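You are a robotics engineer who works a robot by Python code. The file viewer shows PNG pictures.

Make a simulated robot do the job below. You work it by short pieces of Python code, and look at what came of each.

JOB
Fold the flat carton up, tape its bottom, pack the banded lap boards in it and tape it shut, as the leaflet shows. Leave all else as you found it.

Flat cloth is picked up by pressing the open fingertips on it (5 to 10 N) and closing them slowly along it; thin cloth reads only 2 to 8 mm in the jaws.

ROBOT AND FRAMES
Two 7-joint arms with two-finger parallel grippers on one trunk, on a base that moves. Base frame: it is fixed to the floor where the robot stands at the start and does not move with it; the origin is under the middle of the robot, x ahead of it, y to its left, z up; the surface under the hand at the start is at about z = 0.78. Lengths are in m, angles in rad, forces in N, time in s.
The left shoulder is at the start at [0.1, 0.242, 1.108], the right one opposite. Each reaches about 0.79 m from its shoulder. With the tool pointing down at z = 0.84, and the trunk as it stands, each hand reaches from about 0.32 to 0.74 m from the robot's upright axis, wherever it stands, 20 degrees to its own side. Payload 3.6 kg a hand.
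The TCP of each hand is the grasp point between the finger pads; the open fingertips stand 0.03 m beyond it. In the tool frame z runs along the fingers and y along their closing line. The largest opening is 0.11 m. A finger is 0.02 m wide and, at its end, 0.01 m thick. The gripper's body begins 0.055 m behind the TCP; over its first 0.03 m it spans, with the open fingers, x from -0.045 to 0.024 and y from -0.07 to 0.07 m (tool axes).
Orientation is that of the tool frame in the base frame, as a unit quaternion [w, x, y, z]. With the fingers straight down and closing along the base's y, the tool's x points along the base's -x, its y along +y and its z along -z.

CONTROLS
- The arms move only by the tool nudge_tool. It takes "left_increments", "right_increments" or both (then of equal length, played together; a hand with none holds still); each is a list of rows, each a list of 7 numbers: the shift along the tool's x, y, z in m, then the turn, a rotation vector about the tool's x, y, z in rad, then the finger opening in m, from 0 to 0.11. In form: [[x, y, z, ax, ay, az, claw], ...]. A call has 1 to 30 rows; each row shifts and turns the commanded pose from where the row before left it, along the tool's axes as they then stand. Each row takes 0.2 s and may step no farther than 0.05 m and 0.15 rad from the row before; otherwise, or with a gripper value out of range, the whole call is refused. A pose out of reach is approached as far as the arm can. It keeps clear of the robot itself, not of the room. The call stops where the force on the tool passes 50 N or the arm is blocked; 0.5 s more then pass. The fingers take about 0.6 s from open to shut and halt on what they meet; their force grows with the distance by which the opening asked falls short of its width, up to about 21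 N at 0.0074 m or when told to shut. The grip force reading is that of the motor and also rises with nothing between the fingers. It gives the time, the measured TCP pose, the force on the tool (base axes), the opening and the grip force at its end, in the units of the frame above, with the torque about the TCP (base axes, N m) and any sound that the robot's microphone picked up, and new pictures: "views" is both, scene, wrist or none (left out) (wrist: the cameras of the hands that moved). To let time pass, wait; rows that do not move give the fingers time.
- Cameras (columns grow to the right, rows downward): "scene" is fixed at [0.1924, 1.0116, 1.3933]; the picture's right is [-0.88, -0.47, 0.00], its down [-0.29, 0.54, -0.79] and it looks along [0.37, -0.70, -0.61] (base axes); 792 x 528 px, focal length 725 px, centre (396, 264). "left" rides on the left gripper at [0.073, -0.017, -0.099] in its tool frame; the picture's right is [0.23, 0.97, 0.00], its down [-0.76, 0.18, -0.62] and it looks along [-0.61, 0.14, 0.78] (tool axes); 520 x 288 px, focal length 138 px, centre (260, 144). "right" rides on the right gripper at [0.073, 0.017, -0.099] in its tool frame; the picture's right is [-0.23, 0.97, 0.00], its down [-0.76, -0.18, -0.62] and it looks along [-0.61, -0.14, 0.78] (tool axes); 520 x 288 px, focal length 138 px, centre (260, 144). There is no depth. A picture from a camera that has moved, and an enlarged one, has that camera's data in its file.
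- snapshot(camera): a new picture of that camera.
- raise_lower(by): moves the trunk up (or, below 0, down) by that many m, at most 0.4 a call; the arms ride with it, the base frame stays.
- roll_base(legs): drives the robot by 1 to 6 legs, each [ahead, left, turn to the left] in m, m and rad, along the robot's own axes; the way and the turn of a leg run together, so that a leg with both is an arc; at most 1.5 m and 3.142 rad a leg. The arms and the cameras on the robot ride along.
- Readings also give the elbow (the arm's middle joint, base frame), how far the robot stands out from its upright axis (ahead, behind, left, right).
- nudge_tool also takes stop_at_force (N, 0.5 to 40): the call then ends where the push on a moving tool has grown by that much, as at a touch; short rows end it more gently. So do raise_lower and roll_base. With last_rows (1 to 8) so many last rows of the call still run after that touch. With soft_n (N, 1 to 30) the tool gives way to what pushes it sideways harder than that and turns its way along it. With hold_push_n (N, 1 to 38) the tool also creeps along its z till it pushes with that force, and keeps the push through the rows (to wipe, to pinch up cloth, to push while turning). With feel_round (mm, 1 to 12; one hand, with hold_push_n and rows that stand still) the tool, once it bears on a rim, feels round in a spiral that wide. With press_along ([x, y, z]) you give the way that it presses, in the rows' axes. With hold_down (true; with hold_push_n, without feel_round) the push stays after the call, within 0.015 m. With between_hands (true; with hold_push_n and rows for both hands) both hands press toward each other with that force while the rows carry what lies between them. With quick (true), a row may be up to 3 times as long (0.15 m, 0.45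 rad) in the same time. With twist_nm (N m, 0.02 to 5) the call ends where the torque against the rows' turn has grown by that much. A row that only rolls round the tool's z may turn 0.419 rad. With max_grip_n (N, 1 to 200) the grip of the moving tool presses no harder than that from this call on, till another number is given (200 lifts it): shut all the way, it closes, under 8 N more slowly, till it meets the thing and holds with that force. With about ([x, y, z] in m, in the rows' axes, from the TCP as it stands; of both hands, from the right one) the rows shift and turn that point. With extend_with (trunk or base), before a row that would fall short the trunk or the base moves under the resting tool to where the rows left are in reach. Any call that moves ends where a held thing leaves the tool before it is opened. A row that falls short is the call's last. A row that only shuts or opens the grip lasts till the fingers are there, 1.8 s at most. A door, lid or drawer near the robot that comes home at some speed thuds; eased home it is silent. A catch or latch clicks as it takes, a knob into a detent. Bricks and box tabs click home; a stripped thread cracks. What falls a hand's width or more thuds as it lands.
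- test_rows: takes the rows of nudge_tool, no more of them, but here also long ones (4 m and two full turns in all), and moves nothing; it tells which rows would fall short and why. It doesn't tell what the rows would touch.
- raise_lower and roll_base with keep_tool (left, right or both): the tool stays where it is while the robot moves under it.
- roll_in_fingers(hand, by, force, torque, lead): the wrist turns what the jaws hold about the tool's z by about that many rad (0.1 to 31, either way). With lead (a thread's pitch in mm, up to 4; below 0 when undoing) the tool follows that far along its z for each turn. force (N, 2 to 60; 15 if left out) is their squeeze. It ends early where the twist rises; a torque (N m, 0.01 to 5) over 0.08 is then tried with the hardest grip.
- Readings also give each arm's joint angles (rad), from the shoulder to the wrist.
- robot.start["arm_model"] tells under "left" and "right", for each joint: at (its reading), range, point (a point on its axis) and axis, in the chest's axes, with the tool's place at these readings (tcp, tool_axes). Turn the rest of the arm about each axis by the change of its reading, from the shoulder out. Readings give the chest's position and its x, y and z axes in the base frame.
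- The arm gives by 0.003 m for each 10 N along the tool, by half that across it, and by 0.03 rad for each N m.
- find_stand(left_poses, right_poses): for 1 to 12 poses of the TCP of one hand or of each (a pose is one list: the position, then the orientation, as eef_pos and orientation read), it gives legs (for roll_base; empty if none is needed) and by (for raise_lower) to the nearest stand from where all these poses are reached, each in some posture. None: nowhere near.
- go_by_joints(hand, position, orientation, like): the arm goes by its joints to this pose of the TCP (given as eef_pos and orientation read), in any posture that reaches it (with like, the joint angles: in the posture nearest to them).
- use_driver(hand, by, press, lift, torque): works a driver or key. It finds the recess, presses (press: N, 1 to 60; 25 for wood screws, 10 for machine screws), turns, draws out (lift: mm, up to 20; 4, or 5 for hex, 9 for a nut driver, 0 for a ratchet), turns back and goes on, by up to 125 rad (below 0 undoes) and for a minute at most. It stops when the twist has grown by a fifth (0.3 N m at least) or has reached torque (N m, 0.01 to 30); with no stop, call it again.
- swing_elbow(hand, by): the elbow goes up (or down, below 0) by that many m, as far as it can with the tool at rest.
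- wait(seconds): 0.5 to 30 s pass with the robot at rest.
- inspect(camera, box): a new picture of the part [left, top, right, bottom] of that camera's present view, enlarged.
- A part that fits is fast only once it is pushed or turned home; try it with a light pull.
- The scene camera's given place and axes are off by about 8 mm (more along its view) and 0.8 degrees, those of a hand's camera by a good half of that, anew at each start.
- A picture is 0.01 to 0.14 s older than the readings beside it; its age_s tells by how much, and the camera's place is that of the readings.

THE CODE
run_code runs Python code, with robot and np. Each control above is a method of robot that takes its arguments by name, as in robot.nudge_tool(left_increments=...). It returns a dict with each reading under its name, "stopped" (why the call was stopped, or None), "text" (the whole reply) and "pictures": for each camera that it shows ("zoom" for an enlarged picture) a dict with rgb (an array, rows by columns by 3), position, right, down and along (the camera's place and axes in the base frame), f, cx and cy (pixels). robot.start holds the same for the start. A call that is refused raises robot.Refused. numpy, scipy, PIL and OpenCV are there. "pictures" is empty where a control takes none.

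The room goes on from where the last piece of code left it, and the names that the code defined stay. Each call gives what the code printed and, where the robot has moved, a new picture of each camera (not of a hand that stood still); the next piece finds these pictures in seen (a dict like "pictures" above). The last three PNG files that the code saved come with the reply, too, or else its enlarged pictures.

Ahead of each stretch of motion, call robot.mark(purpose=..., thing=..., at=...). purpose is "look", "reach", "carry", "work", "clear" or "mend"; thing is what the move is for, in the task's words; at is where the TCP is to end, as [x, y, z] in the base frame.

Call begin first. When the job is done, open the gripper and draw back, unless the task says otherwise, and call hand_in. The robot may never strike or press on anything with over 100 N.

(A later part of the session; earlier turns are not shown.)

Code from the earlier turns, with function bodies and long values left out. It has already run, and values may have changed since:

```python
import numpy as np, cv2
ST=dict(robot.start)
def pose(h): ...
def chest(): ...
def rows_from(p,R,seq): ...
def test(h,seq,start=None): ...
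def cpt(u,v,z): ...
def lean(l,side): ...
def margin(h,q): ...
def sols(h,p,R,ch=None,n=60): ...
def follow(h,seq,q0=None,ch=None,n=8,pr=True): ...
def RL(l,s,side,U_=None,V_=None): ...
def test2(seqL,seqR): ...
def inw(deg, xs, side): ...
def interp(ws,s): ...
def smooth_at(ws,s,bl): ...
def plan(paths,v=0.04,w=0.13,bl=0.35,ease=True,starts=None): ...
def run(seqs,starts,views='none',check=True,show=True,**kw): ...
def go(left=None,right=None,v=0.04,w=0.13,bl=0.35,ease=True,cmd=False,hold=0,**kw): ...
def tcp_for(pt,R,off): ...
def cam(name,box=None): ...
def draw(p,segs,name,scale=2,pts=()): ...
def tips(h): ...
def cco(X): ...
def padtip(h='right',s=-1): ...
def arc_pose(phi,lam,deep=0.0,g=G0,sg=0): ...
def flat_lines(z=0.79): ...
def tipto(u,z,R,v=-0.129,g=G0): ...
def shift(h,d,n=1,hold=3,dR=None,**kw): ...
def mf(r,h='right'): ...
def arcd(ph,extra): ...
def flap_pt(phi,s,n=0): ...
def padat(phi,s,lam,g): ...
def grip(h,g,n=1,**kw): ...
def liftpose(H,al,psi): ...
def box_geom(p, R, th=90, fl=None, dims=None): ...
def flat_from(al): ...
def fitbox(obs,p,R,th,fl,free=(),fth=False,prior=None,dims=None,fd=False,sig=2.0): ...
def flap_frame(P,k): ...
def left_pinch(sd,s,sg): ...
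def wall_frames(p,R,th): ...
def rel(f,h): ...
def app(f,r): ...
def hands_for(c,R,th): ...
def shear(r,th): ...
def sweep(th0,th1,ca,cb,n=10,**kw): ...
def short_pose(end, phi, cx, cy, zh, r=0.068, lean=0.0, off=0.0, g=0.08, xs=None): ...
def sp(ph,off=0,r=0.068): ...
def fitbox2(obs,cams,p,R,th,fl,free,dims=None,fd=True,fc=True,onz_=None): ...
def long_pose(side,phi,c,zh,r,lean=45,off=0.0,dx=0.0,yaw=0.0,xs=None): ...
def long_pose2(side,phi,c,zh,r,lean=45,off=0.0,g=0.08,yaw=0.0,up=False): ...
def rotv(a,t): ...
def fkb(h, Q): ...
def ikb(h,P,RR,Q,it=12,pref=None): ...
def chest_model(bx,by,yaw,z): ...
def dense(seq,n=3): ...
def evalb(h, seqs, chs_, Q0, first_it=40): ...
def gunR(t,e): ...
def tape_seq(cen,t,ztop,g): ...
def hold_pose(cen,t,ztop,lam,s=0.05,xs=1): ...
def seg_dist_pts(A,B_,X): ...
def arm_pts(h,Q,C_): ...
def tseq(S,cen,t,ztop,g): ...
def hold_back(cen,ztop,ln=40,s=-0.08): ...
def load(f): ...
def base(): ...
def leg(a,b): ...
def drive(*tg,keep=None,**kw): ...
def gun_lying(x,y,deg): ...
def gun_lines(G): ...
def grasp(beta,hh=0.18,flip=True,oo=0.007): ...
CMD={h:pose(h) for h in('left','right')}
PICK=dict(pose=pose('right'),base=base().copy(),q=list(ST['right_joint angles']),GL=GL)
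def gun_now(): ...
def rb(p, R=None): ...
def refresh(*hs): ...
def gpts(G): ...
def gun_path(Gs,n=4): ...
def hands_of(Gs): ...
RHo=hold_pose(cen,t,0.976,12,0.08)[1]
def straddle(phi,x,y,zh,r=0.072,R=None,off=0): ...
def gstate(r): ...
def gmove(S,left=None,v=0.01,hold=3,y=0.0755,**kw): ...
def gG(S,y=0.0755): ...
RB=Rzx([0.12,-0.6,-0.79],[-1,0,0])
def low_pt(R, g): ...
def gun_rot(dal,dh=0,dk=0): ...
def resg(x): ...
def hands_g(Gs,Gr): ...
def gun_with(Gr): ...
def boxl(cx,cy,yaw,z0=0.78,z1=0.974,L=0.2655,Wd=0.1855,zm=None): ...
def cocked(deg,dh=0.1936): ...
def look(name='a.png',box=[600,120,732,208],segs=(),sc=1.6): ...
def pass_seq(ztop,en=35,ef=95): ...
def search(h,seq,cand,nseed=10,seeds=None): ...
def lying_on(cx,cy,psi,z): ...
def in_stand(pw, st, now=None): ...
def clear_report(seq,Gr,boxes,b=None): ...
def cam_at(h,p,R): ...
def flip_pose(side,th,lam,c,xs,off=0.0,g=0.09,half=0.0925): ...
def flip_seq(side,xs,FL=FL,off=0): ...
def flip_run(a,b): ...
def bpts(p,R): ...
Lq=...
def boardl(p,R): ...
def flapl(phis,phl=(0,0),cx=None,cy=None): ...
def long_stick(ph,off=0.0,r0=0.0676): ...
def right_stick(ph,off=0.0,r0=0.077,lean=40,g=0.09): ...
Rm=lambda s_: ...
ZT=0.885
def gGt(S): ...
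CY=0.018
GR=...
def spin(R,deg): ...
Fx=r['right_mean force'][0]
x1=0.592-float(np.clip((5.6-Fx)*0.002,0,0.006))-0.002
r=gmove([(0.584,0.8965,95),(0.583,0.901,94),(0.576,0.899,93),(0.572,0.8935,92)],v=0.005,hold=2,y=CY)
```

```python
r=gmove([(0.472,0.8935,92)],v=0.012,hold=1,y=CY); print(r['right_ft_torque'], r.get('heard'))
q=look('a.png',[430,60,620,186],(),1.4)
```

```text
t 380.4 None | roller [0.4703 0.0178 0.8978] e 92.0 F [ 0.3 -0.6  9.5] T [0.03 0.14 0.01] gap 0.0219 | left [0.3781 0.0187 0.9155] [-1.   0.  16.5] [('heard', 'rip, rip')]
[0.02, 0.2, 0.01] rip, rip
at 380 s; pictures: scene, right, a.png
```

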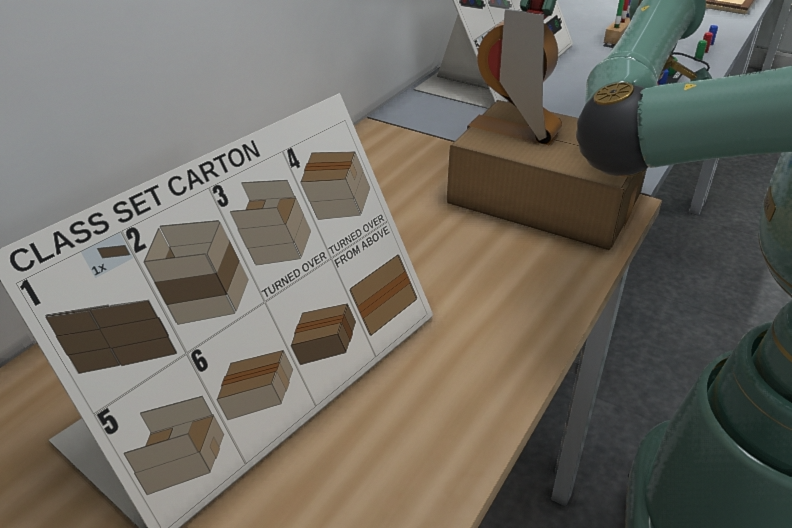

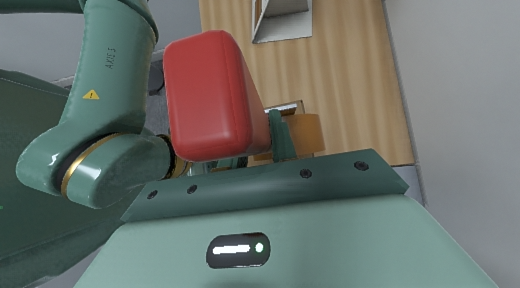

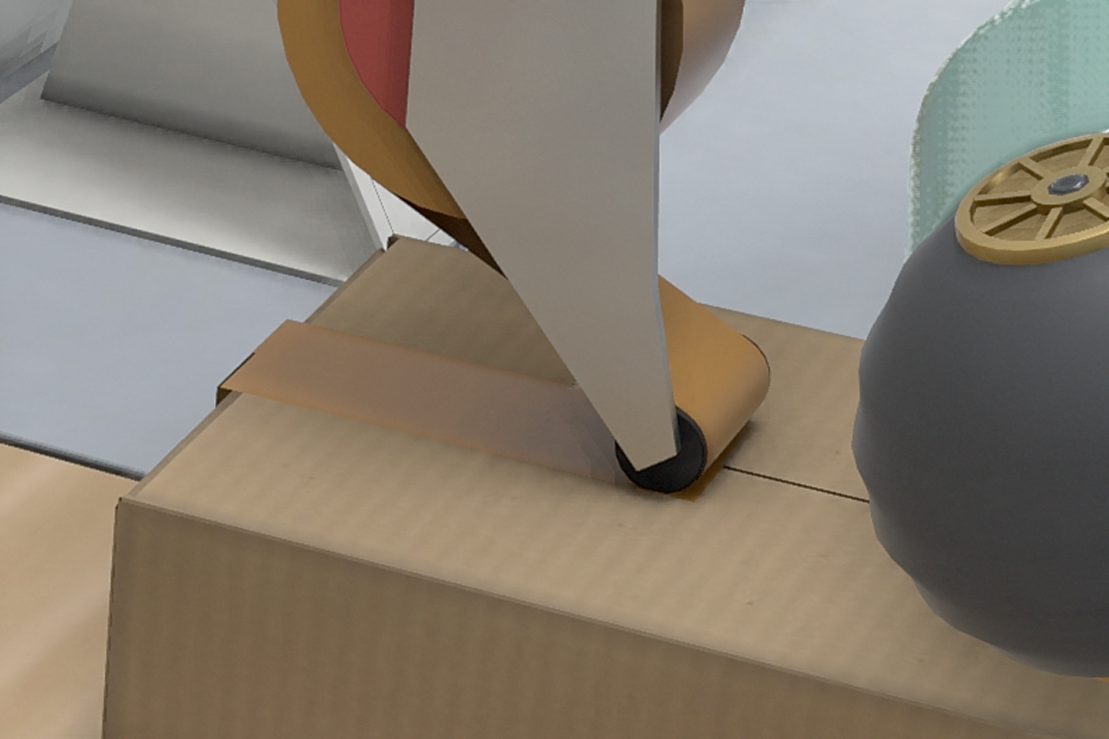

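```python
stand=(*base()[:2],np.degrees(base()[2]),ST['chest position'][2]); qn=np.array(ST['right_joint angles'])
cand2=[(x,y,a,1.17) for x in np.arange(-0.30,-0.05,0.03) for y in np.arange(0.05,0.46,0.05) for a in (-45,-37,-30,-22,-15,-5)]
oL2=search('left',[(np.array([0.44,CY+0.082,0.91]),RB)],cand2,seeds=[np.array([1.2,0.3,-1.0,1.3,2.1,-1.6,1.0])])
dd=np.array([np.hypot(c[0]-0.02,c[1]-CY) for c in cand2])
for x1,e1 in((0.35,100),(0.35,90),(0.35,80),(0.40,75)):
    b0,q0,_=search('right',dense([pose('right')]+hands_g(gGt([(x1,0.897,e1)]),GR),4),[stand],seeds=[qn])
    Sn=[(x1,0.897,e1),(0.34,0.897,45),(0.316,ZT-0.005,18),(0.316,ZT-0.058,18),(0.311,ZT-0.052,60)]
    o=search('right',dense(hands_g(gGt(Sn),GR),3),cand2,seeds=[np.array([1.7,0.3,-1.2,0.9,-1.7,1.7,-1.7])])
    sc=np.where(dd>0.26,np.minimum(oL2[0],o[0]),-1); print(x1,e1,'here',b0.round(2),q0[0,-1].round(1))
    for i in np.argsort(-sc)[:5]: print('   ',np.round(cand2[i],2),dd[i].round(2),oL2[0][i].round(2),o[0][i].round(2),o[2][i].round(2),o[1][i,0].round(1),o[1][i,9].round(1))
```

```text
0.35 100 here [0.31] [ 1.4  0.9 -0.9  2.2 -1.8  1.5 -0.5]
    [ -0.06   0.35 -30.     1.17] 0.34 0.77 0.05 0.35 [ 1.8  0.1 -1.5  0.6 -1.7  2.3 -2.3] [-0.3  0.8  0.1  2.2 -1.5  1.1 -2.9]
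    [ -0.06   0.3  -30.     1.17] 0.29 0.62 0.0 0.34 [ 1.8  0.1 -1.4  0.8 -1.7  2.1 -2. ] [-0.3  1.  -0.2  2.4 -1.3  0.7 -2.9]
    [ -0.06   0.35 -15.     1.17] 0.34 0.5 -1.0 0.0 [0. 0. 0. 0. 0. 0. 0.] [0. 0. 0. 0. 0. 0. 0.]
    [-0.06  0.35 -5.    1.17] 0.34 0.25 -1.0 0.0 [0. 0. 0. 0. 0. 0. 0.] [0. 0. 0. 0. 0. 0. 0.]
    [ -0.06   0.4  -45.     1.17] 0.39 0.65 -1.0 0.0 [0. 0. 0. 0. 0. 0. 0.] [0. 0. 0. 0. 0. 0. 0.]
0.35 90 here [0.11] [ 1.4  0.9 -0.9  2.4 -1.9  1.5 -0.3]
    [ -0.06   0.3  -45.     1.17] 0.29 0.36 0.21 0.34 [ 1.8 -0.2 -1.4  0.7 -1.6  2.  -2.1] [ 0.5  0.9 -0.9  2.2 -1.4  0.7 -2.7]
    [ -0.21   0.3  -15.     1.17] 0.36 0.42 0.2 0.38 [ 1.8  0.2 -1.4  0.4 -1.7  2.1 -2.2] [ 0.   1.1 -0.4  2.2 -1.2  0.4 -2.7]
    [ -0.09   0.3  -37.     1.17] 0.3 0.59 0.17 0.36 [ 1.8  0.  -1.3  0.7 -1.6  2.  -2.1] [ 0.4  1.  -0.8  2.2 -1.3  0.6 -2.7]
    [ -0.12   0.3  -30.     1.17] 0.31 0.83 0.15 0.36 [ 1.8  0.1 -1.3  0.8 -1.7  2.  -2. ] [ 0.3  1.1 -0.7  2.2 -1.2  0.5 -2.7]
    [ -0.12   0.25 -37.     1.17] 0.27 0.58 0.15 0.33 [ 1.8 -0.2 -1.4  0.5 -1.6  2.  -2.1] [ 0.7  0.9 -1.3  2.2 -1.6  0.3 -2.3]
0.35 80 here [-1.] [0. 0. 0. 0. 0. 0. 0.]
    [ -0.24   0.3  -22.     1.17] 0.38 0.59 0.34 0.37 [ 1.8  0.1 -1.3  0.4 -1.7  2.  -2.3] [ 0.5  1.  -0.8  2.  -1.3  0.4 -2.5]
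    [ -0.15   0.3  -37.     1.17] 0.33 0.81 0.32 0.37 [ 1.8 -0.  -1.3  0.7 -1.6  1.9 -2.1] [ 0.6  0.8 -0.9  2.1 -1.4  0.6 -2.6]
    [ -0.21   0.25 -30.     1.17] 0.33 1.07 0.31 0.35 [ 1.8 -0.1 -1.3  0.5 -1.6  1.8 -2.1] [ 0.8  0.8 -1.2  2.1 -1.7  0.3 -2.1]
    [ -0.18   0.3  -30.     1.17] 0.35 0.97 0.3 0.38 [ 1.8  0.1 -1.3  0.8 -1.7  1.9 -2.1] [ 0.5  0.9 -0.8  2.1 -1.4  0.5 -2.6]
    [ -0.24   0.25 -22.     1.17] 0.35 0.75 0.29 0.38 [ 1.8  0.1 -1.3  0.6 -1.7  1.8 -2. ] [ 0.8  1.  -1.2  2.1 -1.7  0.1 -1.9]
0.4 75 here [-1.] [0. 0. 0. 0. 0. 0. 0.]
    [ -0.18   0.3  -30.     1.17] 0.35 0.97 0.3 0.36 [ 1.8 -0.  -1.3  0.5 -1.6  1.8 -2.2] [ 0.5  0.9 -0.8  2.1 -1.4  0.5 -2.6]
    [ -0.21   0.3  -22.     1.17] 0.36 0.67 0.28 0.38 [ 1.8  0.2 -1.2  0.6 -1.7  1.8 -2.2] [ 0.4  1.  -0.7  2.1 -1.3  0.4 -2.6]
    [ -0.09   0.3  -45.     1.17] 0.3 0.46 0.28 0.35 [ 1.8 -0.1 -1.3  0.8 -1.6  1.8 -2.1] [ 0.6  0.8 -0.9  2.1 -1.4  0.7 -2.7]
    [ -0.12   0.3  -37.     1.17] 0.31 0.69 0.24 0.37 [ 1.7  0.  -1.2  0.8 -1.7  1.8 -2. ] [ 0.5  0.9 -0.8  2.2 -1.4  0.6 -2.6]
    [ -0.15   0.3  -37.     1.17] 0.33 0.81 0.24 0.34 [ 1.8 -0.2 -1.3  0.4 -1.6  1.9 -2.3] [ 0.6  0.9 -0.9  2.1 -1.4  0.6 -2.6]
at 380 s; pictures: none, as the robot has not moved
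```

```python
cand2=[(x,y,a,1.17) for x in np.arange(-0.24,-0.08,0.02) for y in np.arange(0.2,0.37,0.03) for a in (-40,-35,-30,-25,-20,-15)]
oL2=search('left',[(np.array([0.44,CY+0.082,0.91]),RB)],cand2,seeds=[np.array([1.2,0.3,-1.0,1.3,2.1,-1.6,1.0])])
dd=np.array([np.hypot(c[0]-0.02,c[1]-CY) for c in cand2])
Sn=[(0.352,0.897,90),(0.34,0.897,45),(0.316,ZT-0.005,22),(0.316,ZT-0.058,22),(0.311,ZT-0.052,60)]
o=search('right',dense(hands_g(gGt(Sn),GR),3),cand2,seeds=[np.array([1.7,0.3,-1.2,0.9,-1.7,1.7,-1.7]),np.array([2.1,0.3,-1.7,0.9,-1.3,1.7,-1.9])])
sc=np.where(dd>0.26,np.minimum(oL2[0],o[0]),-1)
for i in np.argsort(-sc)[:10]: print('   ',np.round(cand2[i],2),dd[i].round(2),oL2[0][i].round(2),o[0][i].round(2),o[2][i].round(2),o[1][i,0].round(1),o[1][i,9].round(1))
hL=[(np.array([0.378,CY+0.006,0.94]),RHo,0.03),(np.array([0.405,CY+0.085,0.945]),RB,0.0),(np.array([0.43,CY+0.084,0.925]),RB,0.0)]
test2(hL,None); test2(None,hands_of(gGt([(0.352,0.8935,90)])))
```

```text
[ -0.1    0.35 -35.     1.17] 0.35 0.8 0.27 0.36 [ 1.8 -0.  -1.4  0.4 -1.7  2.2 -2.4] [ 0.4  1.1 -0.7  2.1 -1.2  0.7 -2.7]
    [ -0.12   0.35 -30.     1.17] 0.36 0.87 0.25 0.37 [ 1.8  0.1 -1.4  0.5 -1.7  2.2 -2.3] [ 0.3  1.1 -0.6  2.2 -1.2  0.6 -2.8]
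    [ -0.14   0.35 -25.     1.17] 0.37 0.71 0.21 0.39 [ 1.8  0.2 -1.4  0.6 -1.7  2.1 -2.3] [ 0.2  1.2 -0.5  2.2 -1.1  0.6 -2.8]
    [ -0.18   0.32 -20.     1.17] 0.36 0.6 0.2 0.38 [ 1.8  0.2 -1.4  0.4 -1.7  2.1 -2.3] [ 0.3  1.2 -0.6  2.2 -1.1  0.4 -2.7]
    [ -0.2    0.32 -15.     1.17] 0.37 0.37 0.2 0.4 [ 1.8  0.3 -1.4  0.5 -1.7  2.1 -2.2] [ 0.1  1.2 -0.4  2.2 -1.   0.3 -2.7]
    [ -0.1    0.32 -35.     1.17] 0.32 0.71 0.19 0.36 [ 1.9  0.  -1.7  0.6 -1.2  2.  -2.2] [ 0.8  1.2 -1.2  2.2 -1.   0.4 -2.8]
    [ -0.1    0.35 -30.     1.17] 0.35 0.88 0.19 0.39 [ 1.8  0.2 -1.4  0.8 -1.7  2.1 -2.1] [ 0.2  1.2 -0.5  2.2 -1.1  0.6 -2.8]
    [ -0.12   0.32 -30.     1.17] 0.33 0.89 0.18 0.37 [ 1.9  0.1 -1.7  0.7 -1.2  1.9 -2.1] [ 0.7  1.2 -1.1  2.2 -0.9  0.4 -2.8]
    [ -0.12   0.29 -35.     1.17] 0.31 0.71 0.18 0.34 [ 1.9 -0.1 -1.7  0.4 -1.3  2.  -2.2] [ 0.9  1.1 -1.4  2.2 -1.2  0.3 -2.5]
    [ -0.14   0.32 -25.     1.17] 0.34 0.8 0.16 0.38 [ 1.9  0.2 -1.7  0.7 -1.2  1.9 -2.1] [ 0.5  1.3 -0.9  2.2 -0.9  0.3 -2.8]
every row is in reach
right hand would fall short: row 1 (row 1: the arm would meet the other arm; short by 0.032 m and 0.017 rad; the last pose is in reach with the trunk moved by -0.1 m; with extend_with the robot looks for a place from which the rows are in reach)
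at 380 s; pictures: scene
```

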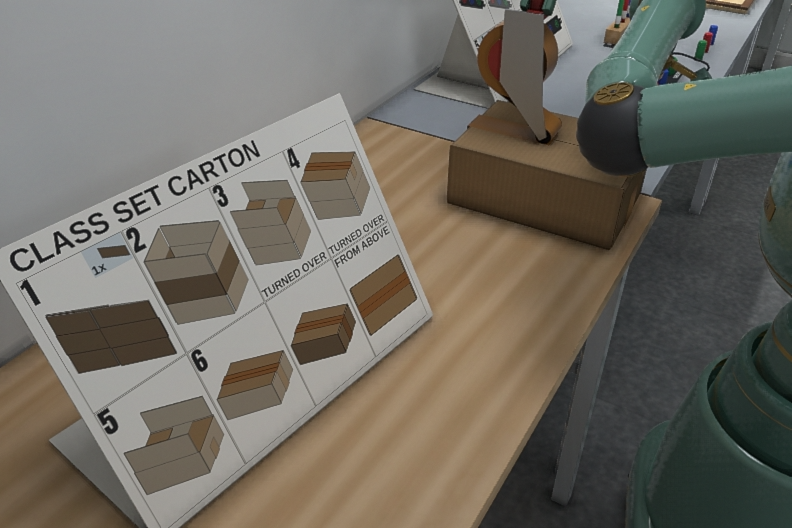

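```python
r=go(left=hL,cmd=True,v=0.025,show=False); gstate(r)
r=gmove([(0.343,0.8935,92)],v=0.013,hold=1,y=CY)
if r: print(r['right_ft_torque'], r.get('heard'),r['right_joint angles'])
q=look('a.png',[450,70,690,230],(),1.4)
```

```text
t 382.6 None | roller [0.4719 0.0182 0.8986] e 92.2 F [ 0.9 -0.8 10. ] T [-0.03  0.21  0.01] gap 0.0219 | left [0.4303 0.1031 0.9245] [ 0.2 -0.2  0.9] []
t 385.3 None | roller [0.3408 0.0181 0.8986] e 92.1 F [ 1.1  0.4 13.6] T [-0.04  0.3  -0.01] gap 0.0219 | left [0.4303 0.103  0.9246] [ 0.7 -0.2  0.4] [('heard', 'rip, rip')]
[-0.05, 0.36, -0.01] rip, rip [1.354, 0.902, -0.874, 2.382, -1.915, 1.511, -0.356]
at 385 s; pictures: scene, right, left, a.png
```

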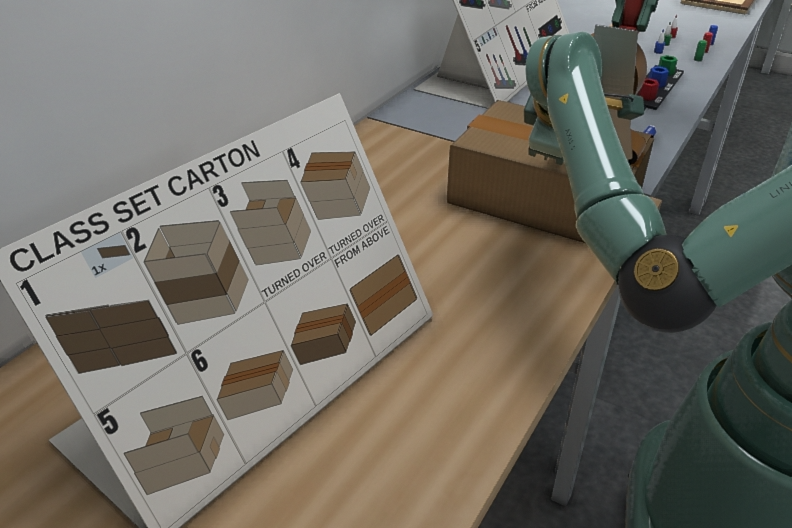

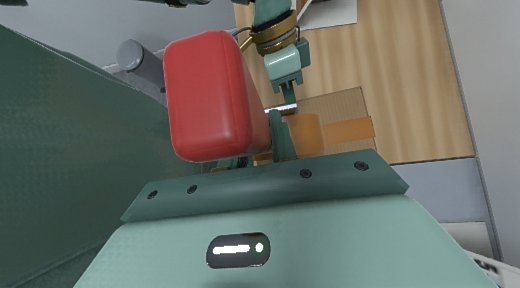

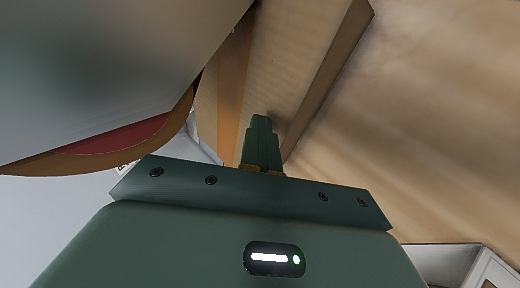

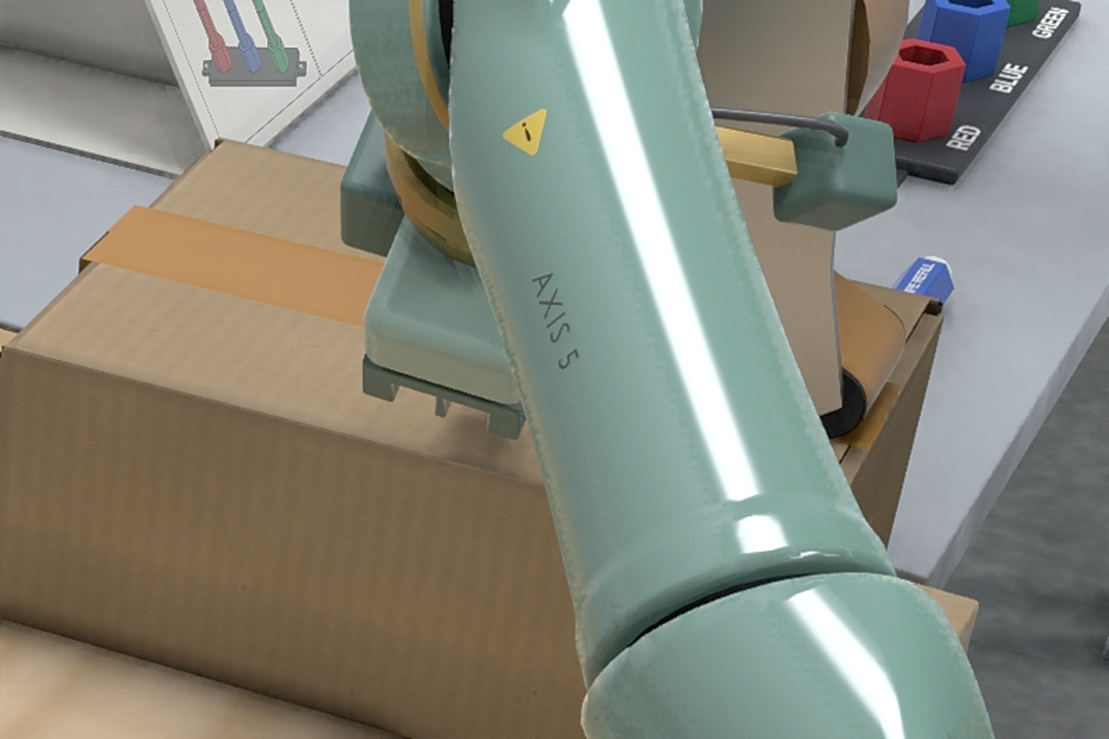

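```python
r=gmove([(0.342,0.902,91)],v=0.01,hold=0,y=CY)
r=drive((-0.13,0.34,-29),keep='both')
for h in('left','right'): CMD[h]=pose(h)
gstate(r); print(ST['right_elbow'],ST['left_elbow'])
Sn=[(0.34,0.902,65),(0.336,0.900,42),(0.319,0.895,28),(0.3135,0.884,21),(0.3135,0.876,20),(0.316,ZT-0.058,20),(0.311,ZT-0.052,60)]
hs=hands_of(gGt(Sn)); follow('right',hs); tt=test2(None,hs)
```

```text
t 386.7 None | roller [0.3417 0.0178 0.9027] e 91.1 F [0.5 0.9 0.2] T [-0.04  0.    0.02] gap 0.0219 | left [0.4308 0.103  0.9244] [-0.2  0.5 -0.3] []
t 394.6 stopped: None
  left [0.4321 0.1075 0.9259] z [ 0.11  -0.602 -0.791] x [-0.994 -0.059 -0.094] F [-0.1, 0.7, -0.8] T [-0.01, 0.03, 0.04] gap 0.0 15.2 q [ 1.01  0.35 -0.77  1.53  1.35 -1.53  1.75]
  right [0.3768 0.0213 1.1011] z [-0.004  0.671 -0.741] x [0.01  0.741 0.671] F [0.2, 0.2, -4.6] T [-0.02, 0.1, 0.02] gap 0.0219 20.9 q [ 1.81  0.07 -1.4   0.47 -1.71  2.19 -2.31]
  * stops so far 1
base [-0.1303  0.3465] -29.3
t 394.6 None | roller [0.3429 0.0243 0.9021] e 91.2 F [ 0.2  0.2 -0.4] T [-0.01  0.03  0.02] gap 0.0219 | left [0.4321 0.1075 0.9259] [-0.1  0.7 -0.8] []
[0.0951, -0.048, 1.2017] [0.3085, 0.4782, 0.9876]
   [ 1.48  0.67 -1.04  1.62 -1.66  1.57 -1.82] err 0.000 elbow [-0.042 -0.177  1.122]
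   [ 1.05  0.99 -0.82  2.09 -1.59  1.09 -1.9 ] err 0.000 elbow [-0.163 -0.196  1.07 ]
   [ 0.63  1.19 -0.67  2.25 -1.36  0.71 -2.24] err 0.000 elbow [-0.248 -0.186  1.064]
   [ 0.36  1.2  -0.55  2.24 -1.15  0.6  -2.61] err 0.000 elbow [-0.277 -0.173  1.052]
   [ 0.31  1.18 -0.53  2.22 -1.13  0.6  -2.68] err 0.000 elbow [-0.28  -0.168  1.045]
   [ 0.24  1.08 -0.55  2.12 -1.15  0.64 -2.84] err 0.000 elbow [-0.278 -0.152  1.014]
   [ 1.25  0.85 -1.04  1.86 -1.64  1.32 -1.83] err 0.000 elbow [-0.106 -0.191  1.082]
every row is in reach
at 395 s; pictures: scene, right, left
```

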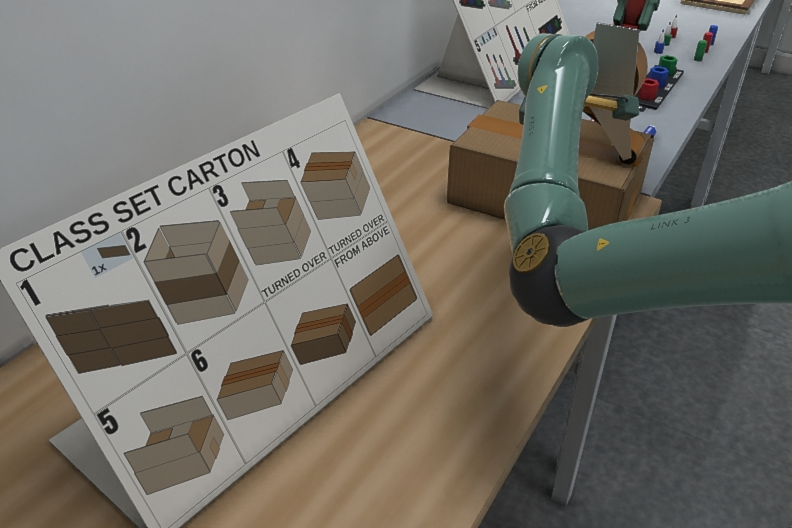

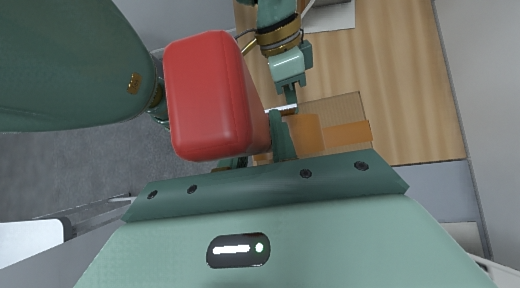

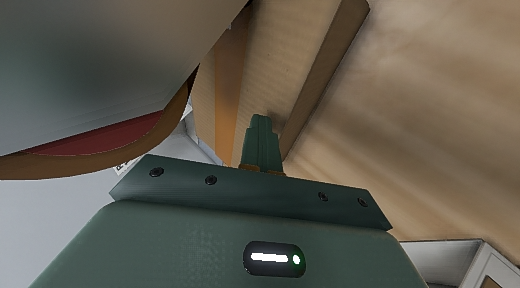

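```python
S1=[(0.34,0.903,65),(0.335,0.903,42),(0.319,0.899,28),(0.3115,0.888,21),(0.3115,0.881,20)]
Lp=[(np.array([0.435,CY+0.083,z]),RB,0.0) for z in(0.922,0.917,0.912,0.908,0.905)]
r=go(right=hands_of(gGt(S1)),left=Lp,cmd=True,v=0.025,w=0.12,bl=0.3,hold=0,show=False); gstate(r)
r=gmove([(0.3195,0.880,20)],v=0.004,hold=2,y=CY); print(r['right_ft_torque'], r.get('heard'),r['right_joint angles'])
q=look('a.png',[580,120,700,215],gun_lines(gun_now())[:2],1.4)
```

```text
t 397.7 None | roller [0.3111 0.0167 0.8801] e 20.3 F [-0.3 -0.7  0.1] T [0.01 0.   0.02] gap 0.022 | left [0.4356 0.1031 0.9112] [ 0.7 -1.5 13. ] []
t 398.8 None | roller [0.3122 0.0197 0.8755] e 21.5 F [-6.8 -0.2  0.4] T [0.02 0.56 0.1 ] gap 0.0225 | left [0.4355 0.1031 0.9113] [ 1.7 -1.6 13.7] [('heard', 'rip')]
[0.01, 0.91, 0.1] rip [0.37, 1.19, -0.574, 2.225, -1.157, 0.611, -2.621]
at 399 s; pictures: scene, right, left, a.png
```

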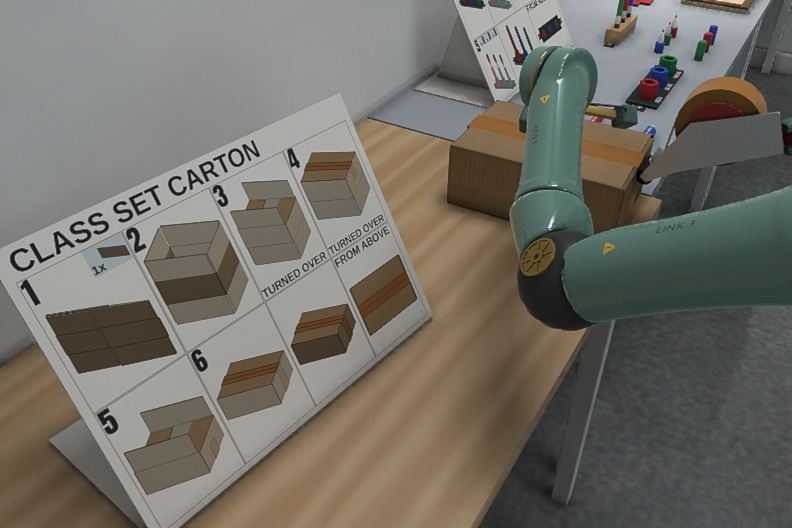

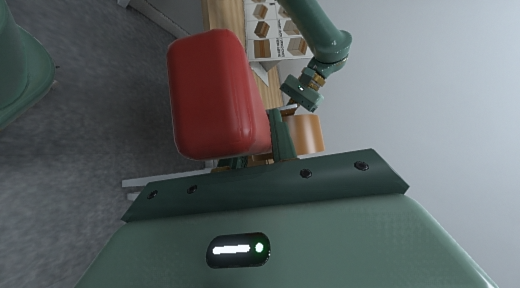

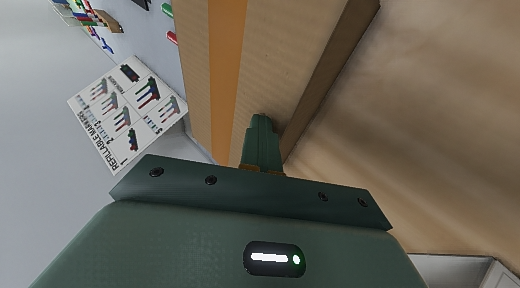

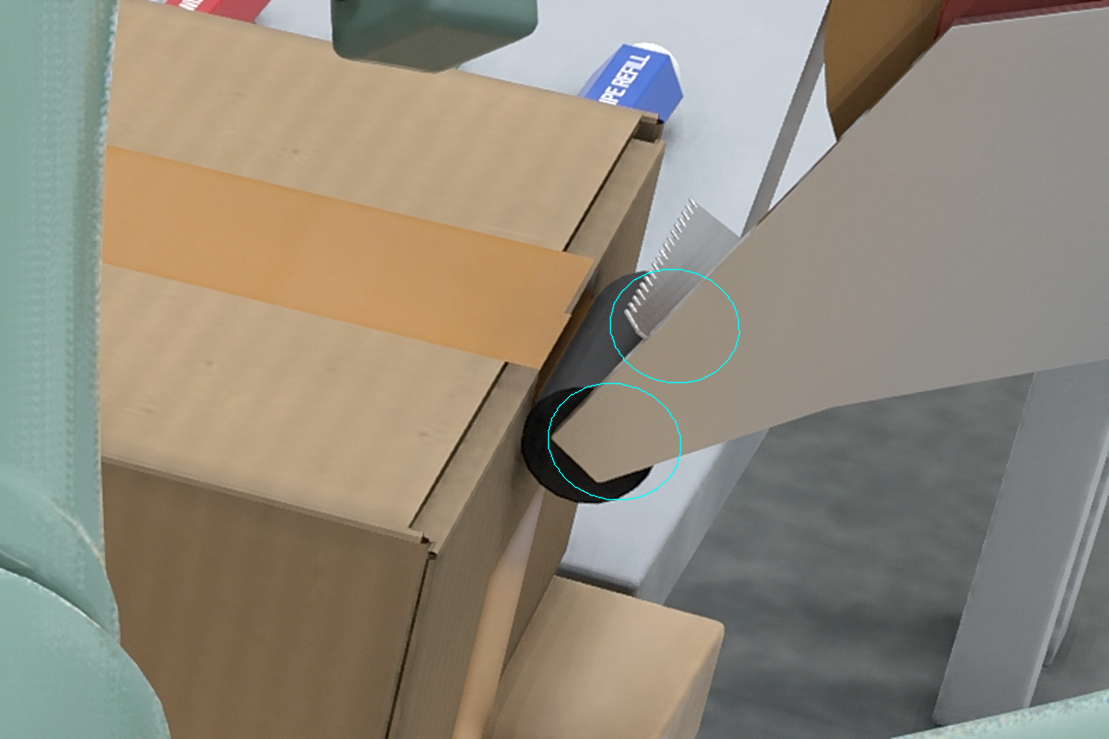

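```python
r=gmove([(0.3192,0.862,19.5),(0.3192,0.8445,19.5)],v=0.005,hold=2,y=CY); print(r['right_ft_torque'], r.get('heard'),r['right_joint angles'])
q=look('a.png',[580,130,700,225],gun_lines(gun_now())[:2],1.4)
```

```text
t 401.1 None | roller [0.3129 0.0174 0.8422] e 20.6 F [-5.7 -0.1  0.8] T [0.02 0.47 0.11] gap 0.0223 | left [0.4355 0.1031 0.9113] [ 1.4 -1.4 13. ] [('heard', 'rip')]
[0.01, 0.82, 0.11] rip [0.284, 1.126, -0.571, 2.155, -1.14, 0.623, -2.773]
at 401 s; pictures: scene, right, a.png
```

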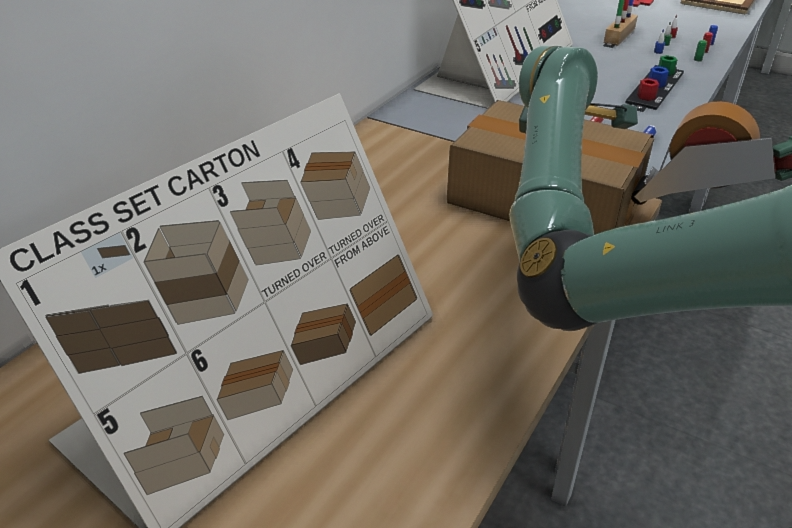

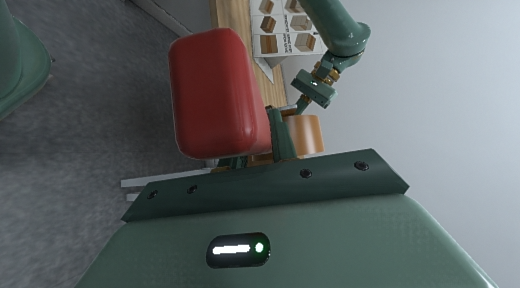

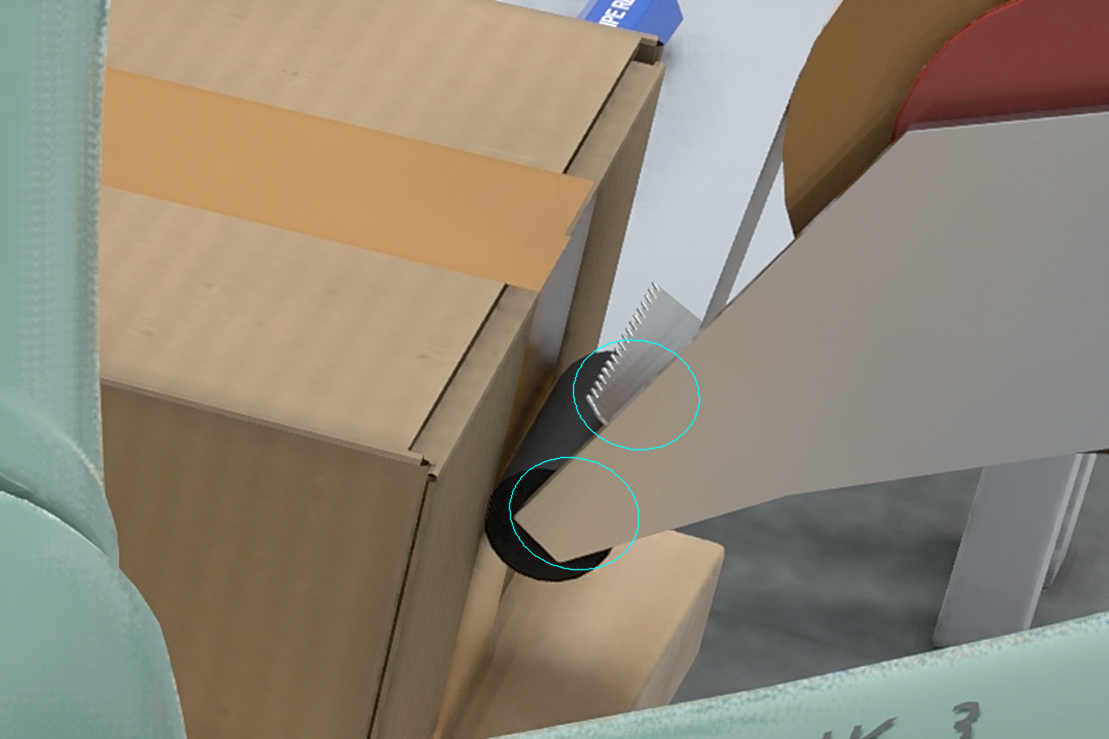

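```python
r=gmove([(0.3192,0.841,19.5)],v=0.004,hold=1,y=CY); print(r.get('heard'))
robot.mark(purpose='work',thing='cut the tape with the gun blade',at=[float(x) for x in app(gGt([(0.308,0.837,60)])[0],GR)[0]])
r=go(right=hands_of(gGt([(0.307,0.840,24),(0.302,0.838,45),(0.301,0.837,60)])),cmd=True,v=0.02,w=0.12,bl=0.3,show=False); gstate(r)
r=gmove([(0.318,0.837,60.5)],v=0.003,hold=0,stop_at_force=4,y=CY); print(r['right_ft_torque'], r.get('heard'))
q=look('a.png',[580,130,700,225],(),1.4)
```

```text
t 401.7 None | roller [0.3134 0.0188 0.837 ] e 20.6 F [-6.5  0.5  0.4] T [0.04 0.44 0.09] gap 0.0223 | left [0.4355 0.1031 0.9113] [ 1.2 -0.8 13.7] []
None
t 404.3 None | roller [0.302  0.0179 0.8385] e 59.7 F [-0.4  0.3  0. ] T [0.02 0.05 0.01] gap 0.022 | left [0.4356 0.1031 0.9112] [ 0.2  0.  14.1] []
t 406.1 stopped in row 7 (right hand): the force on the tool changed by as much as was asked; the commanded pose now lies on the row's line, as far along as the tool got | roller [0.3086 0.0189 0.8364] e 61.0 F [-1.4 -0.3 -0.5] T [-0.02  0.25  0.02] gap 0.022 | left [0.4356 0.1015 0.9143] [-0.7  1.   4.7] [('heard', 'snap')]
[-0.03, 0.48, 0.02] snap
at 406 s; pictures: scene, right, a.png
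```

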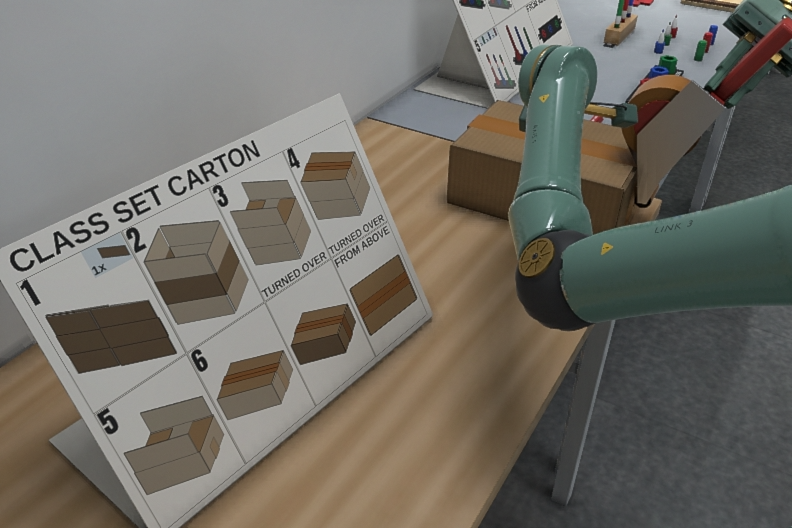

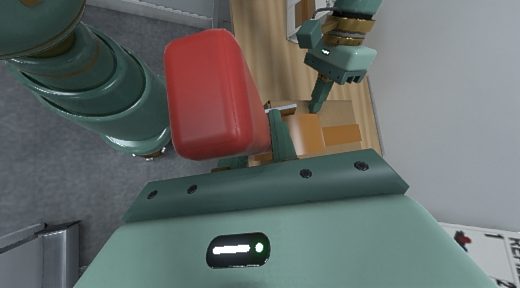

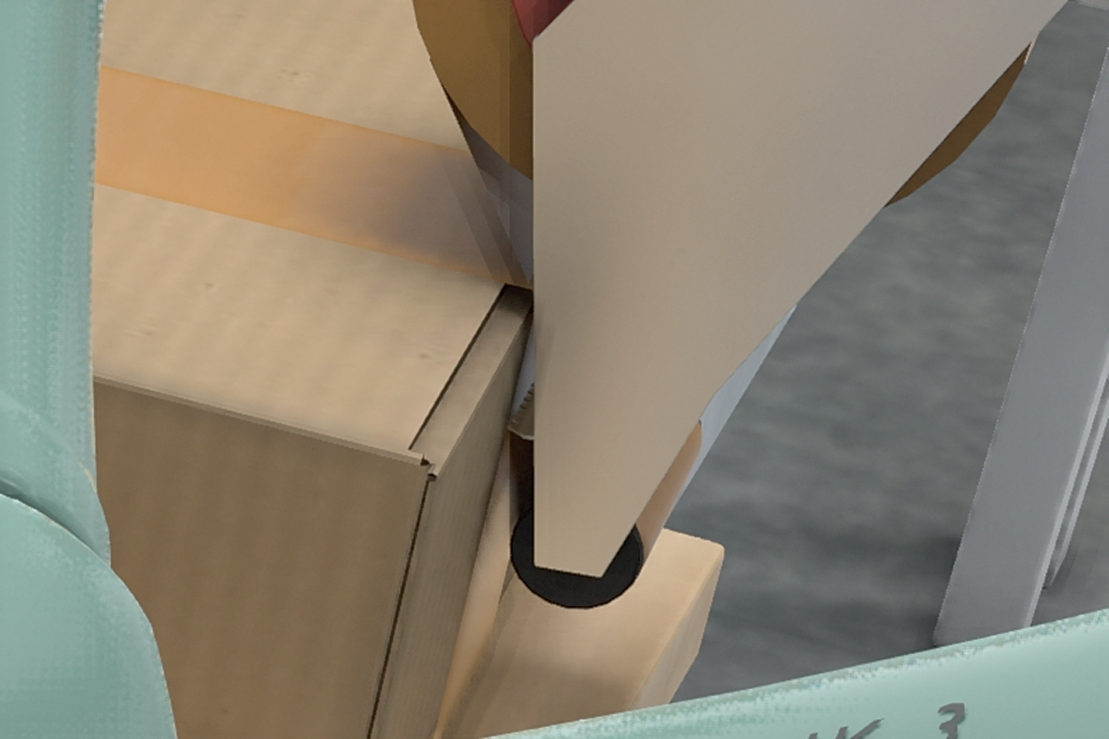

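```python
GR=(GR[0]+[0,0.003,0],GR[1])
GH=PICK['GL']; wH=app(GH,GR); print(wH[0],wH[1].round(2))
Lq2=np.concatenate([Lq,np.array([(1-v)*(np.array([0.49,0.373,0.78])*(1-u)+np.array([0.577,0.78,0.78])*u+[0.17,-0.03,0])+v*(np.array([0.59,0.385,1.08])*(1-u)+np.array([0.675,0.765,1.08])*u) for u in np.linspace(0,1,20) for v in np.linspace(0,1,12)])])
def arm_clear(h,Q,ch):
    P=arm_pts(h,Q,[ch]*len(Q)); X=np.concatenate([np.linspace(P[:,1],P[:,3],6),np.linspace(P[:,3],P[:,5],7),np.linspace(P[:,5],P[:,7],4)[:3]]).reshape(-1,3)
    return np.linalg.norm(X[:,None]-Lq2[None],axis=2).min(),X[:,1].max(),X[:,0].max(),P[:,3,2].min()
cand=[(x,y,a,z) for x in (0.0,0.03) for y in (0.6,0.65,0.7,0.75,0.8) for a in (40,50,60,70,80,90) for z in (1.17,1.23,1.29)]
seq=dense([(wH[0]+[-0.04,0,0.25],wH[1]),(wH[0]+[0,0,0.1],wH[1]),wH],3)
b_,q_,bb=search('right',seq,cand,seeds=[np.array([1.5,0.7,-1.2,1.2,-1.7,2.1,0.7]),np.array([1.2,0.6,-1.0,1.0,-1.7,1.6,0.9])])
for i in np.argsort(-b_)[:40]:
    if b_[i]>0: print(cand[i],b_[i].round(2),np.round(arm_clear('right',q_[i],chest_model(*cand[i])),3),q_[i,0].round(1),q_[i,-1].round(1))
```

```text
[0.5718 0.9381 0.8112] [[ 0.66  0.14 -0.74]
 [ 0.09 -0.99 -0.1 ]
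 [-0.74 -0.   -0.67]]
(0.03, 0.75, 80, 1.23) 0.8 [0.088 0.957 0.712 1.134] [ 1.   1.8 -1.2  1.7 -1.4  2.   0.5] [ 0.8  1.3 -1.4  1.  -1.3  1.7  0.1]
(0.03, 0.7, 80, 1.23) 0.75 [0.073 0.957 0.712 1.101] [ 0.9  1.6 -0.9  1.6 -1.5  2.1  0.5] [ 0.7  1.1 -1.2  0.8 -1.6  1.9  0.1]
(0.0, 0.75, 80, 1.23) 0.73 [0.1   0.957 0.712 1.108] [ 0.8  1.8 -1.   1.6 -1.4  2.1  0.3] [ 0.7  1.2 -1.2  0.8 -1.5  2.  -0.1]
(0.03, 0.8, 70, 1.23) 0.7 [0.075 0.957 0.712 1.109] [ 1.   1.6 -1.   1.7 -1.5  2.2  0.5] [ 0.7  1.1 -1.2  1.  -1.6  1.9  0.1]
(0.03, 0.65, 90, 1.23) 0.69 [0.086 0.957 0.712 1.108] [ 0.7  1.8 -0.9  1.5 -1.2  2.   0.4] [ 0.6  1.2 -1.1  0.7 -1.4  1.9 -0. ]
(0.0, 0.8, 80, 1.23) 0.68 [0.118 0.957 0.712 1.142] [ 1.   1.9 -1.2  1.7 -1.4  2.1  0.2] [ 0.8  1.3 -1.6  0.9 -1.2  1.8 -0.1]
(0.03, 0.8, 80, 1.29) 0.67 [0.113 0.957 0.712 1.139] [ 0.5  1.8 -1.1  1.7 -1.2  1.8  0.3] [ 0.5  1.1 -1.2  0.7 -1.4  1.8 -0.1]
(0.03, 0.65, 90, 1.17) 0.66 [0.075 0.957 0.712 1.12 ] [ 1.1  1.9 -1.1  1.6 -1.4  2.2  0.5] [ 0.9  1.5 -1.5  1.1 -1.1  1.8  0.1]
(0.03, 0.75, 70, 1.23) 0.65 [0.072 0.957 0.712 1.101] [ 1.2  1.4 -1.2  1.6 -1.6  2.2  0.5] [ 0.9  1.  -1.4  0.8 -1.6  1.9  0.1]
(0.03, 0.75, 80, 1.17) 0.65 [0.072 0.957 0.712 1.128] [ 1.2  1.9 -1.1  1.8 -1.4  2.2  0.4] [ 0.9  1.5 -1.5  1.3 -1.2  1.7  0.2]
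(0.03, 0.7, 90, 1.23) 0.64 [0.106 0.957 0.712 1.147] [ 0.9  1.9 -1.2  1.7 -1.2  1.9  0.4] [ 0.7  1.3 -1.6  0.9 -1.   1.7 -0. ]
(0.03, 0.8, 80, 1.23) 0.64 [0.104 0.957 0.712 1.157] [ 1.   1.9 -1.2  1.8 -1.3  2.   0.4] [ 0.8  1.4 -1.6  1.1 -1.1  1.6  0. ]
(0.0, 0.65, 90, 1.17) 0.64 [0.092 0.957 0.712 1.094] [ 0.8  1.9 -0.9  1.5 -1.3  2.2  0.3] [ 0.6  1.4 -1.1  0.9 -1.4  2.  -0. ]
(0.0, 0.7, 90, 1.23) 0.63 [0.116 0.957 0.712 1.115] [ 0.6  1.9 -1.1  1.5 -1.1  2.   0.2] [ 0.5  1.2 -1.2  0.7 -1.3  1.9 -0.2]
(0.03, 0.7, 80, 1.17) 0.62 [0.057 0.957 0.712 1.094] [ 1.   1.7 -0.8  1.7 -1.5  2.2  0.5] [ 0.8  1.3 -1.1  1.2 -1.4  1.9  0.2]
(0.0, 0.75, 80, 1.17) 0.62 [0.087 0.957 0.712 1.109] [ 0.8  1.9 -0.9  1.6 -1.4  2.2  0.3] [ 0.7  1.4 -1.2  1.1 -1.4  1.9  0. ]
(0.03, 0.75, 90, 1.29) 0.61 [0.129 0.957 0.712 1.147] [ 0.5  2.  -1.2  1.7 -0.9  1.6  0.2] [ 0.4  1.2 -1.3  0.6 -1.1  1.8 -0.2]
(0.03, 0.6, 90, 1.17) 0.6 [0.064 0.957 0.712 1.08 ] [ 0.9  1.7 -0.8  1.5 -1.5  2.3  0.5] [ 0.7  1.3 -1.1  0.9 -1.5  2.   0.1]
(0.0, 0.7, 90, 1.17) 0.57 [0.105 0.957 0.712 1.13 ] [ 1.1  2.  -1.2  1.6 -1.4  2.3  0.2] [ 0.9  1.5 -1.7  1.  -1.1  1.8 -0.1]
(0.0, 0.8, 80, 1.17) 0.56 [0.103 0.957 0.712 1.138] [ 1.1  2.  -1.1  1.7 -1.5  2.3  0.2] [ 1.   1.5 -1.7  1.2 -1.2  1.8 -0. ]
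(0.03, 0.8, 60, 1.23) 0.56 [0.076 0.957 0.712 1.094] [ 1.4  1.3 -1.3  1.6 -1.7  2.3  0.5] [ 1.   0.9 -1.4  0.8 -1.7  2.   0. ]
(0.03, 0.8, 70, 1.17) 0.56 [0.06  0.957 0.712 1.097] [ 1.   1.7 -0.9  1.8 -1.5  2.3  0.5] [ 0.8  1.4 -1.2  1.3 -1.5  1.9  0.2]
(0.0, 0.8, 70, 1.23) 0.56 [0.098 0.957 0.712 1.108] [ 1.2  1.6 -1.2  1.6 -1.7  2.3  0.3] [ 0.9  1.1 -1.4  0.8 -1.6  2.  -0.1]
(0.0, 0.75, 90, 1.23) 0.54 [0.134 0.957 0.712 1.151] [ 0.9  2.  -1.3  1.6 -1.2  2.   0.2] [ 0.8  1.4 -1.8  0.8 -0.9  1.7 -0.2]
(0.03, 0.8, 90, 1.29) 0.53 [0.154 0.957 0.712 1.176] [ 0.8  2.  -1.5  1.8 -1.1  1.7  0.2] [ 0.6  1.2 -1.9  0.8 -0.6  1.6 -0.3]
(0.03, 0.7, 90, 1.17) 0.53 [0.09  0.957 0.712 1.144] [ 1.1  2.  -1.2  1.7 -1.3  2.1  0.4] [ 1.   1.6 -1.7  1.2 -1.   1.7  0.1]
(0.03, 0.8, 80, 1.17) 0.52 [0.089 0.957 0.712 1.148] [ 1.1  2.  -1.1  1.9 -1.4  2.2  0.3] [ 1.   1.6 -1.7  1.4 -1.2  1.6  0.1]
(0.03, 0.65, 80, 1.17) 0.5 [0.053 0.957 0.712 1.08 ] [ 1.4  1.5 -1.1  1.5 -1.6  2.4  0.6] [ 1.   1.2 -1.3  1.  -1.5  1.9  0.2]
(0.03, 0.75, 90, 1.23) 0.5 [0.124 0.957 0.712 1.17 ] [ 0.9  2.1 -1.3  1.8 -1.2  1.9  0.3] [ 0.8  1.4 -1.8  1.1 -0.8  1.6 -0.1]
(0.03, 0.7, 70, 1.23) 0.49 [0.071 0.957 0.712 1.084] [ 1.3  1.3 -1.1  1.5 -1.7  2.3  0.5] [ 1.   0.8 -1.3  0.5 -1.8  2.1 -0.1]
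(0.03, 0.75, 70, 1.17) 0.49 [0.051 0.957 0.712 1.085] [ 1.4  1.5 -1.1  1.7 -1.6  2.4  0.5] [ 1.   1.2 -1.4  1.2 -1.5  1.9  0.2]
(0.0, 0.75, 70, 1.23) 0.48 [0.092 0.957 0.712 1.087] [ 1.2  1.4 -1.1  1.5 -1.8  2.4  0.3] [ 1.   0.9 -1.3  0.5 -1.8  2.2 -0.2]
(0.03, 0.7, 70, 1.17) 0.46 [0.047 0.957 0.712 1.068] [ 1.5  1.3 -1.2  1.6 -1.7  2.4  0.6] [ 1.1  1.1 -1.3  1.  -1.6  2.   0.2]
(0.0, 0.7, 80, 1.17) 0.45 [0.076 0.957 0.712 1.082] [ 1.   1.7 -0.9  1.5 -1.6  2.4  0.4] [ 0.8  1.3 -1.1  1.  -1.6  2.   0. ]
(0.03, 0.65, 70, 1.17) 0.44 [0.052 0.957 0.712 1.058] [ 1.6  1.2 -1.3  1.4 -1.7  2.4  0.5] [ 1.2  0.9 -1.4  0.8 -1.7  2.1  0.1]
(0.03, 0.6, 80, 1.17) 0.44 [0.056 0.957 0.712 1.062] [ 1.5  1.3 -1.2  1.4 -1.7  2.4  0.5] [ 1.1  1.  -1.3  0.7 -1.6  2.1  0.1]
(0.03, 0.65, 80, 1.23) 0.44 [0.072 0.957 0.712 1.085] [ 1.1  1.4 -1.   1.4 -1.6  2.2  0.5] [ 0.9  0.9 -1.2  0.5 -1.7  2.1 -0.1]
(0.03, 0.7, 60, 1.17) 0.44 [0.054 0.957 0.712 1.055] [ 1.6  1.  -1.3  1.4 -1.7  2.4  0.5] [ 1.3  0.8 -1.5  0.8 -1.7  2.1  0.1]
(0.03, 0.75, 60, 1.17) 0.43 [0.05  0.957 0.712 1.062] [ 1.6  1.2 -1.3  1.5 -1.7  2.4  0.5] [ 1.2  0.9 -1.4  1.  -1.7  2.   0.2]
(0.0, 0.7, 80, 1.23) 0.43 [0.094 0.957 0.712 1.088] [ 1.   1.6 -1.   1.4 -1.6  2.3  0.4] [ 0.8  1.  -1.2  0.5 -1.7  2.1 -0.2]
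at 406 s; pictures: none, as the robot has not moved
```

```python
import inspect as _i
print(base(), pose('left'), pose('right'))
r=robot.snapshot(camera='scene')
from PIL import Image
Image.fromarray(r['pictures']['scene']['rgb']).save('sc.png')
```

```text
[-0.1303  0.3465 -0.512 ] (array([0.4356, 0.1015, 0.9143]), array([[-0.9924, -0.0021,  0.1231],
       [-0.0772,  0.7891, -0.6093],
       [-0.0959, -0.6142, -0.7833]])) (array([0.2379, 0.016 , 1.0255]), array([[-0.3361,  0.8692,  0.3626],
       [ 0.7401,  0.0057,  0.6724],
       [ 0.5824,  0.4944, -0.6452]]))
at 406 s; pictures: sc.png
```

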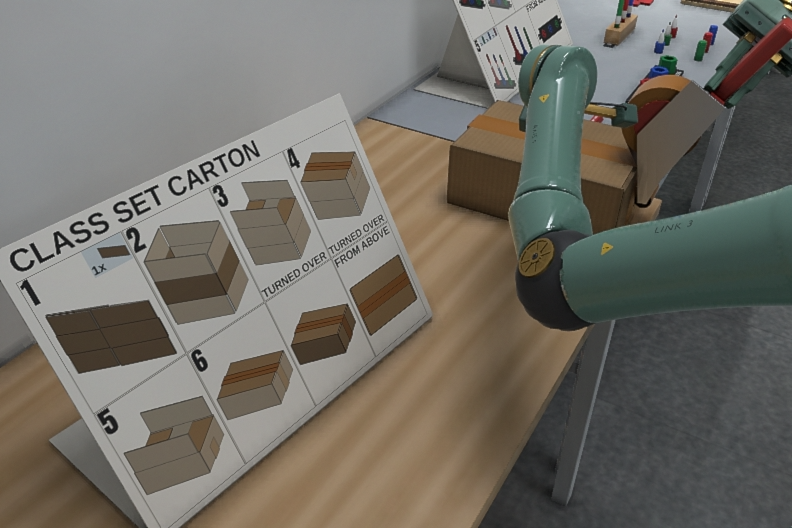

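```python
print(Lq2.min(0),Lq2.max(0))
```

```text
[0.49  0.343 0.78 ] [0.747 0.78  1.08 ]
at 406 s; pictures: none, as the robot has not moved
```

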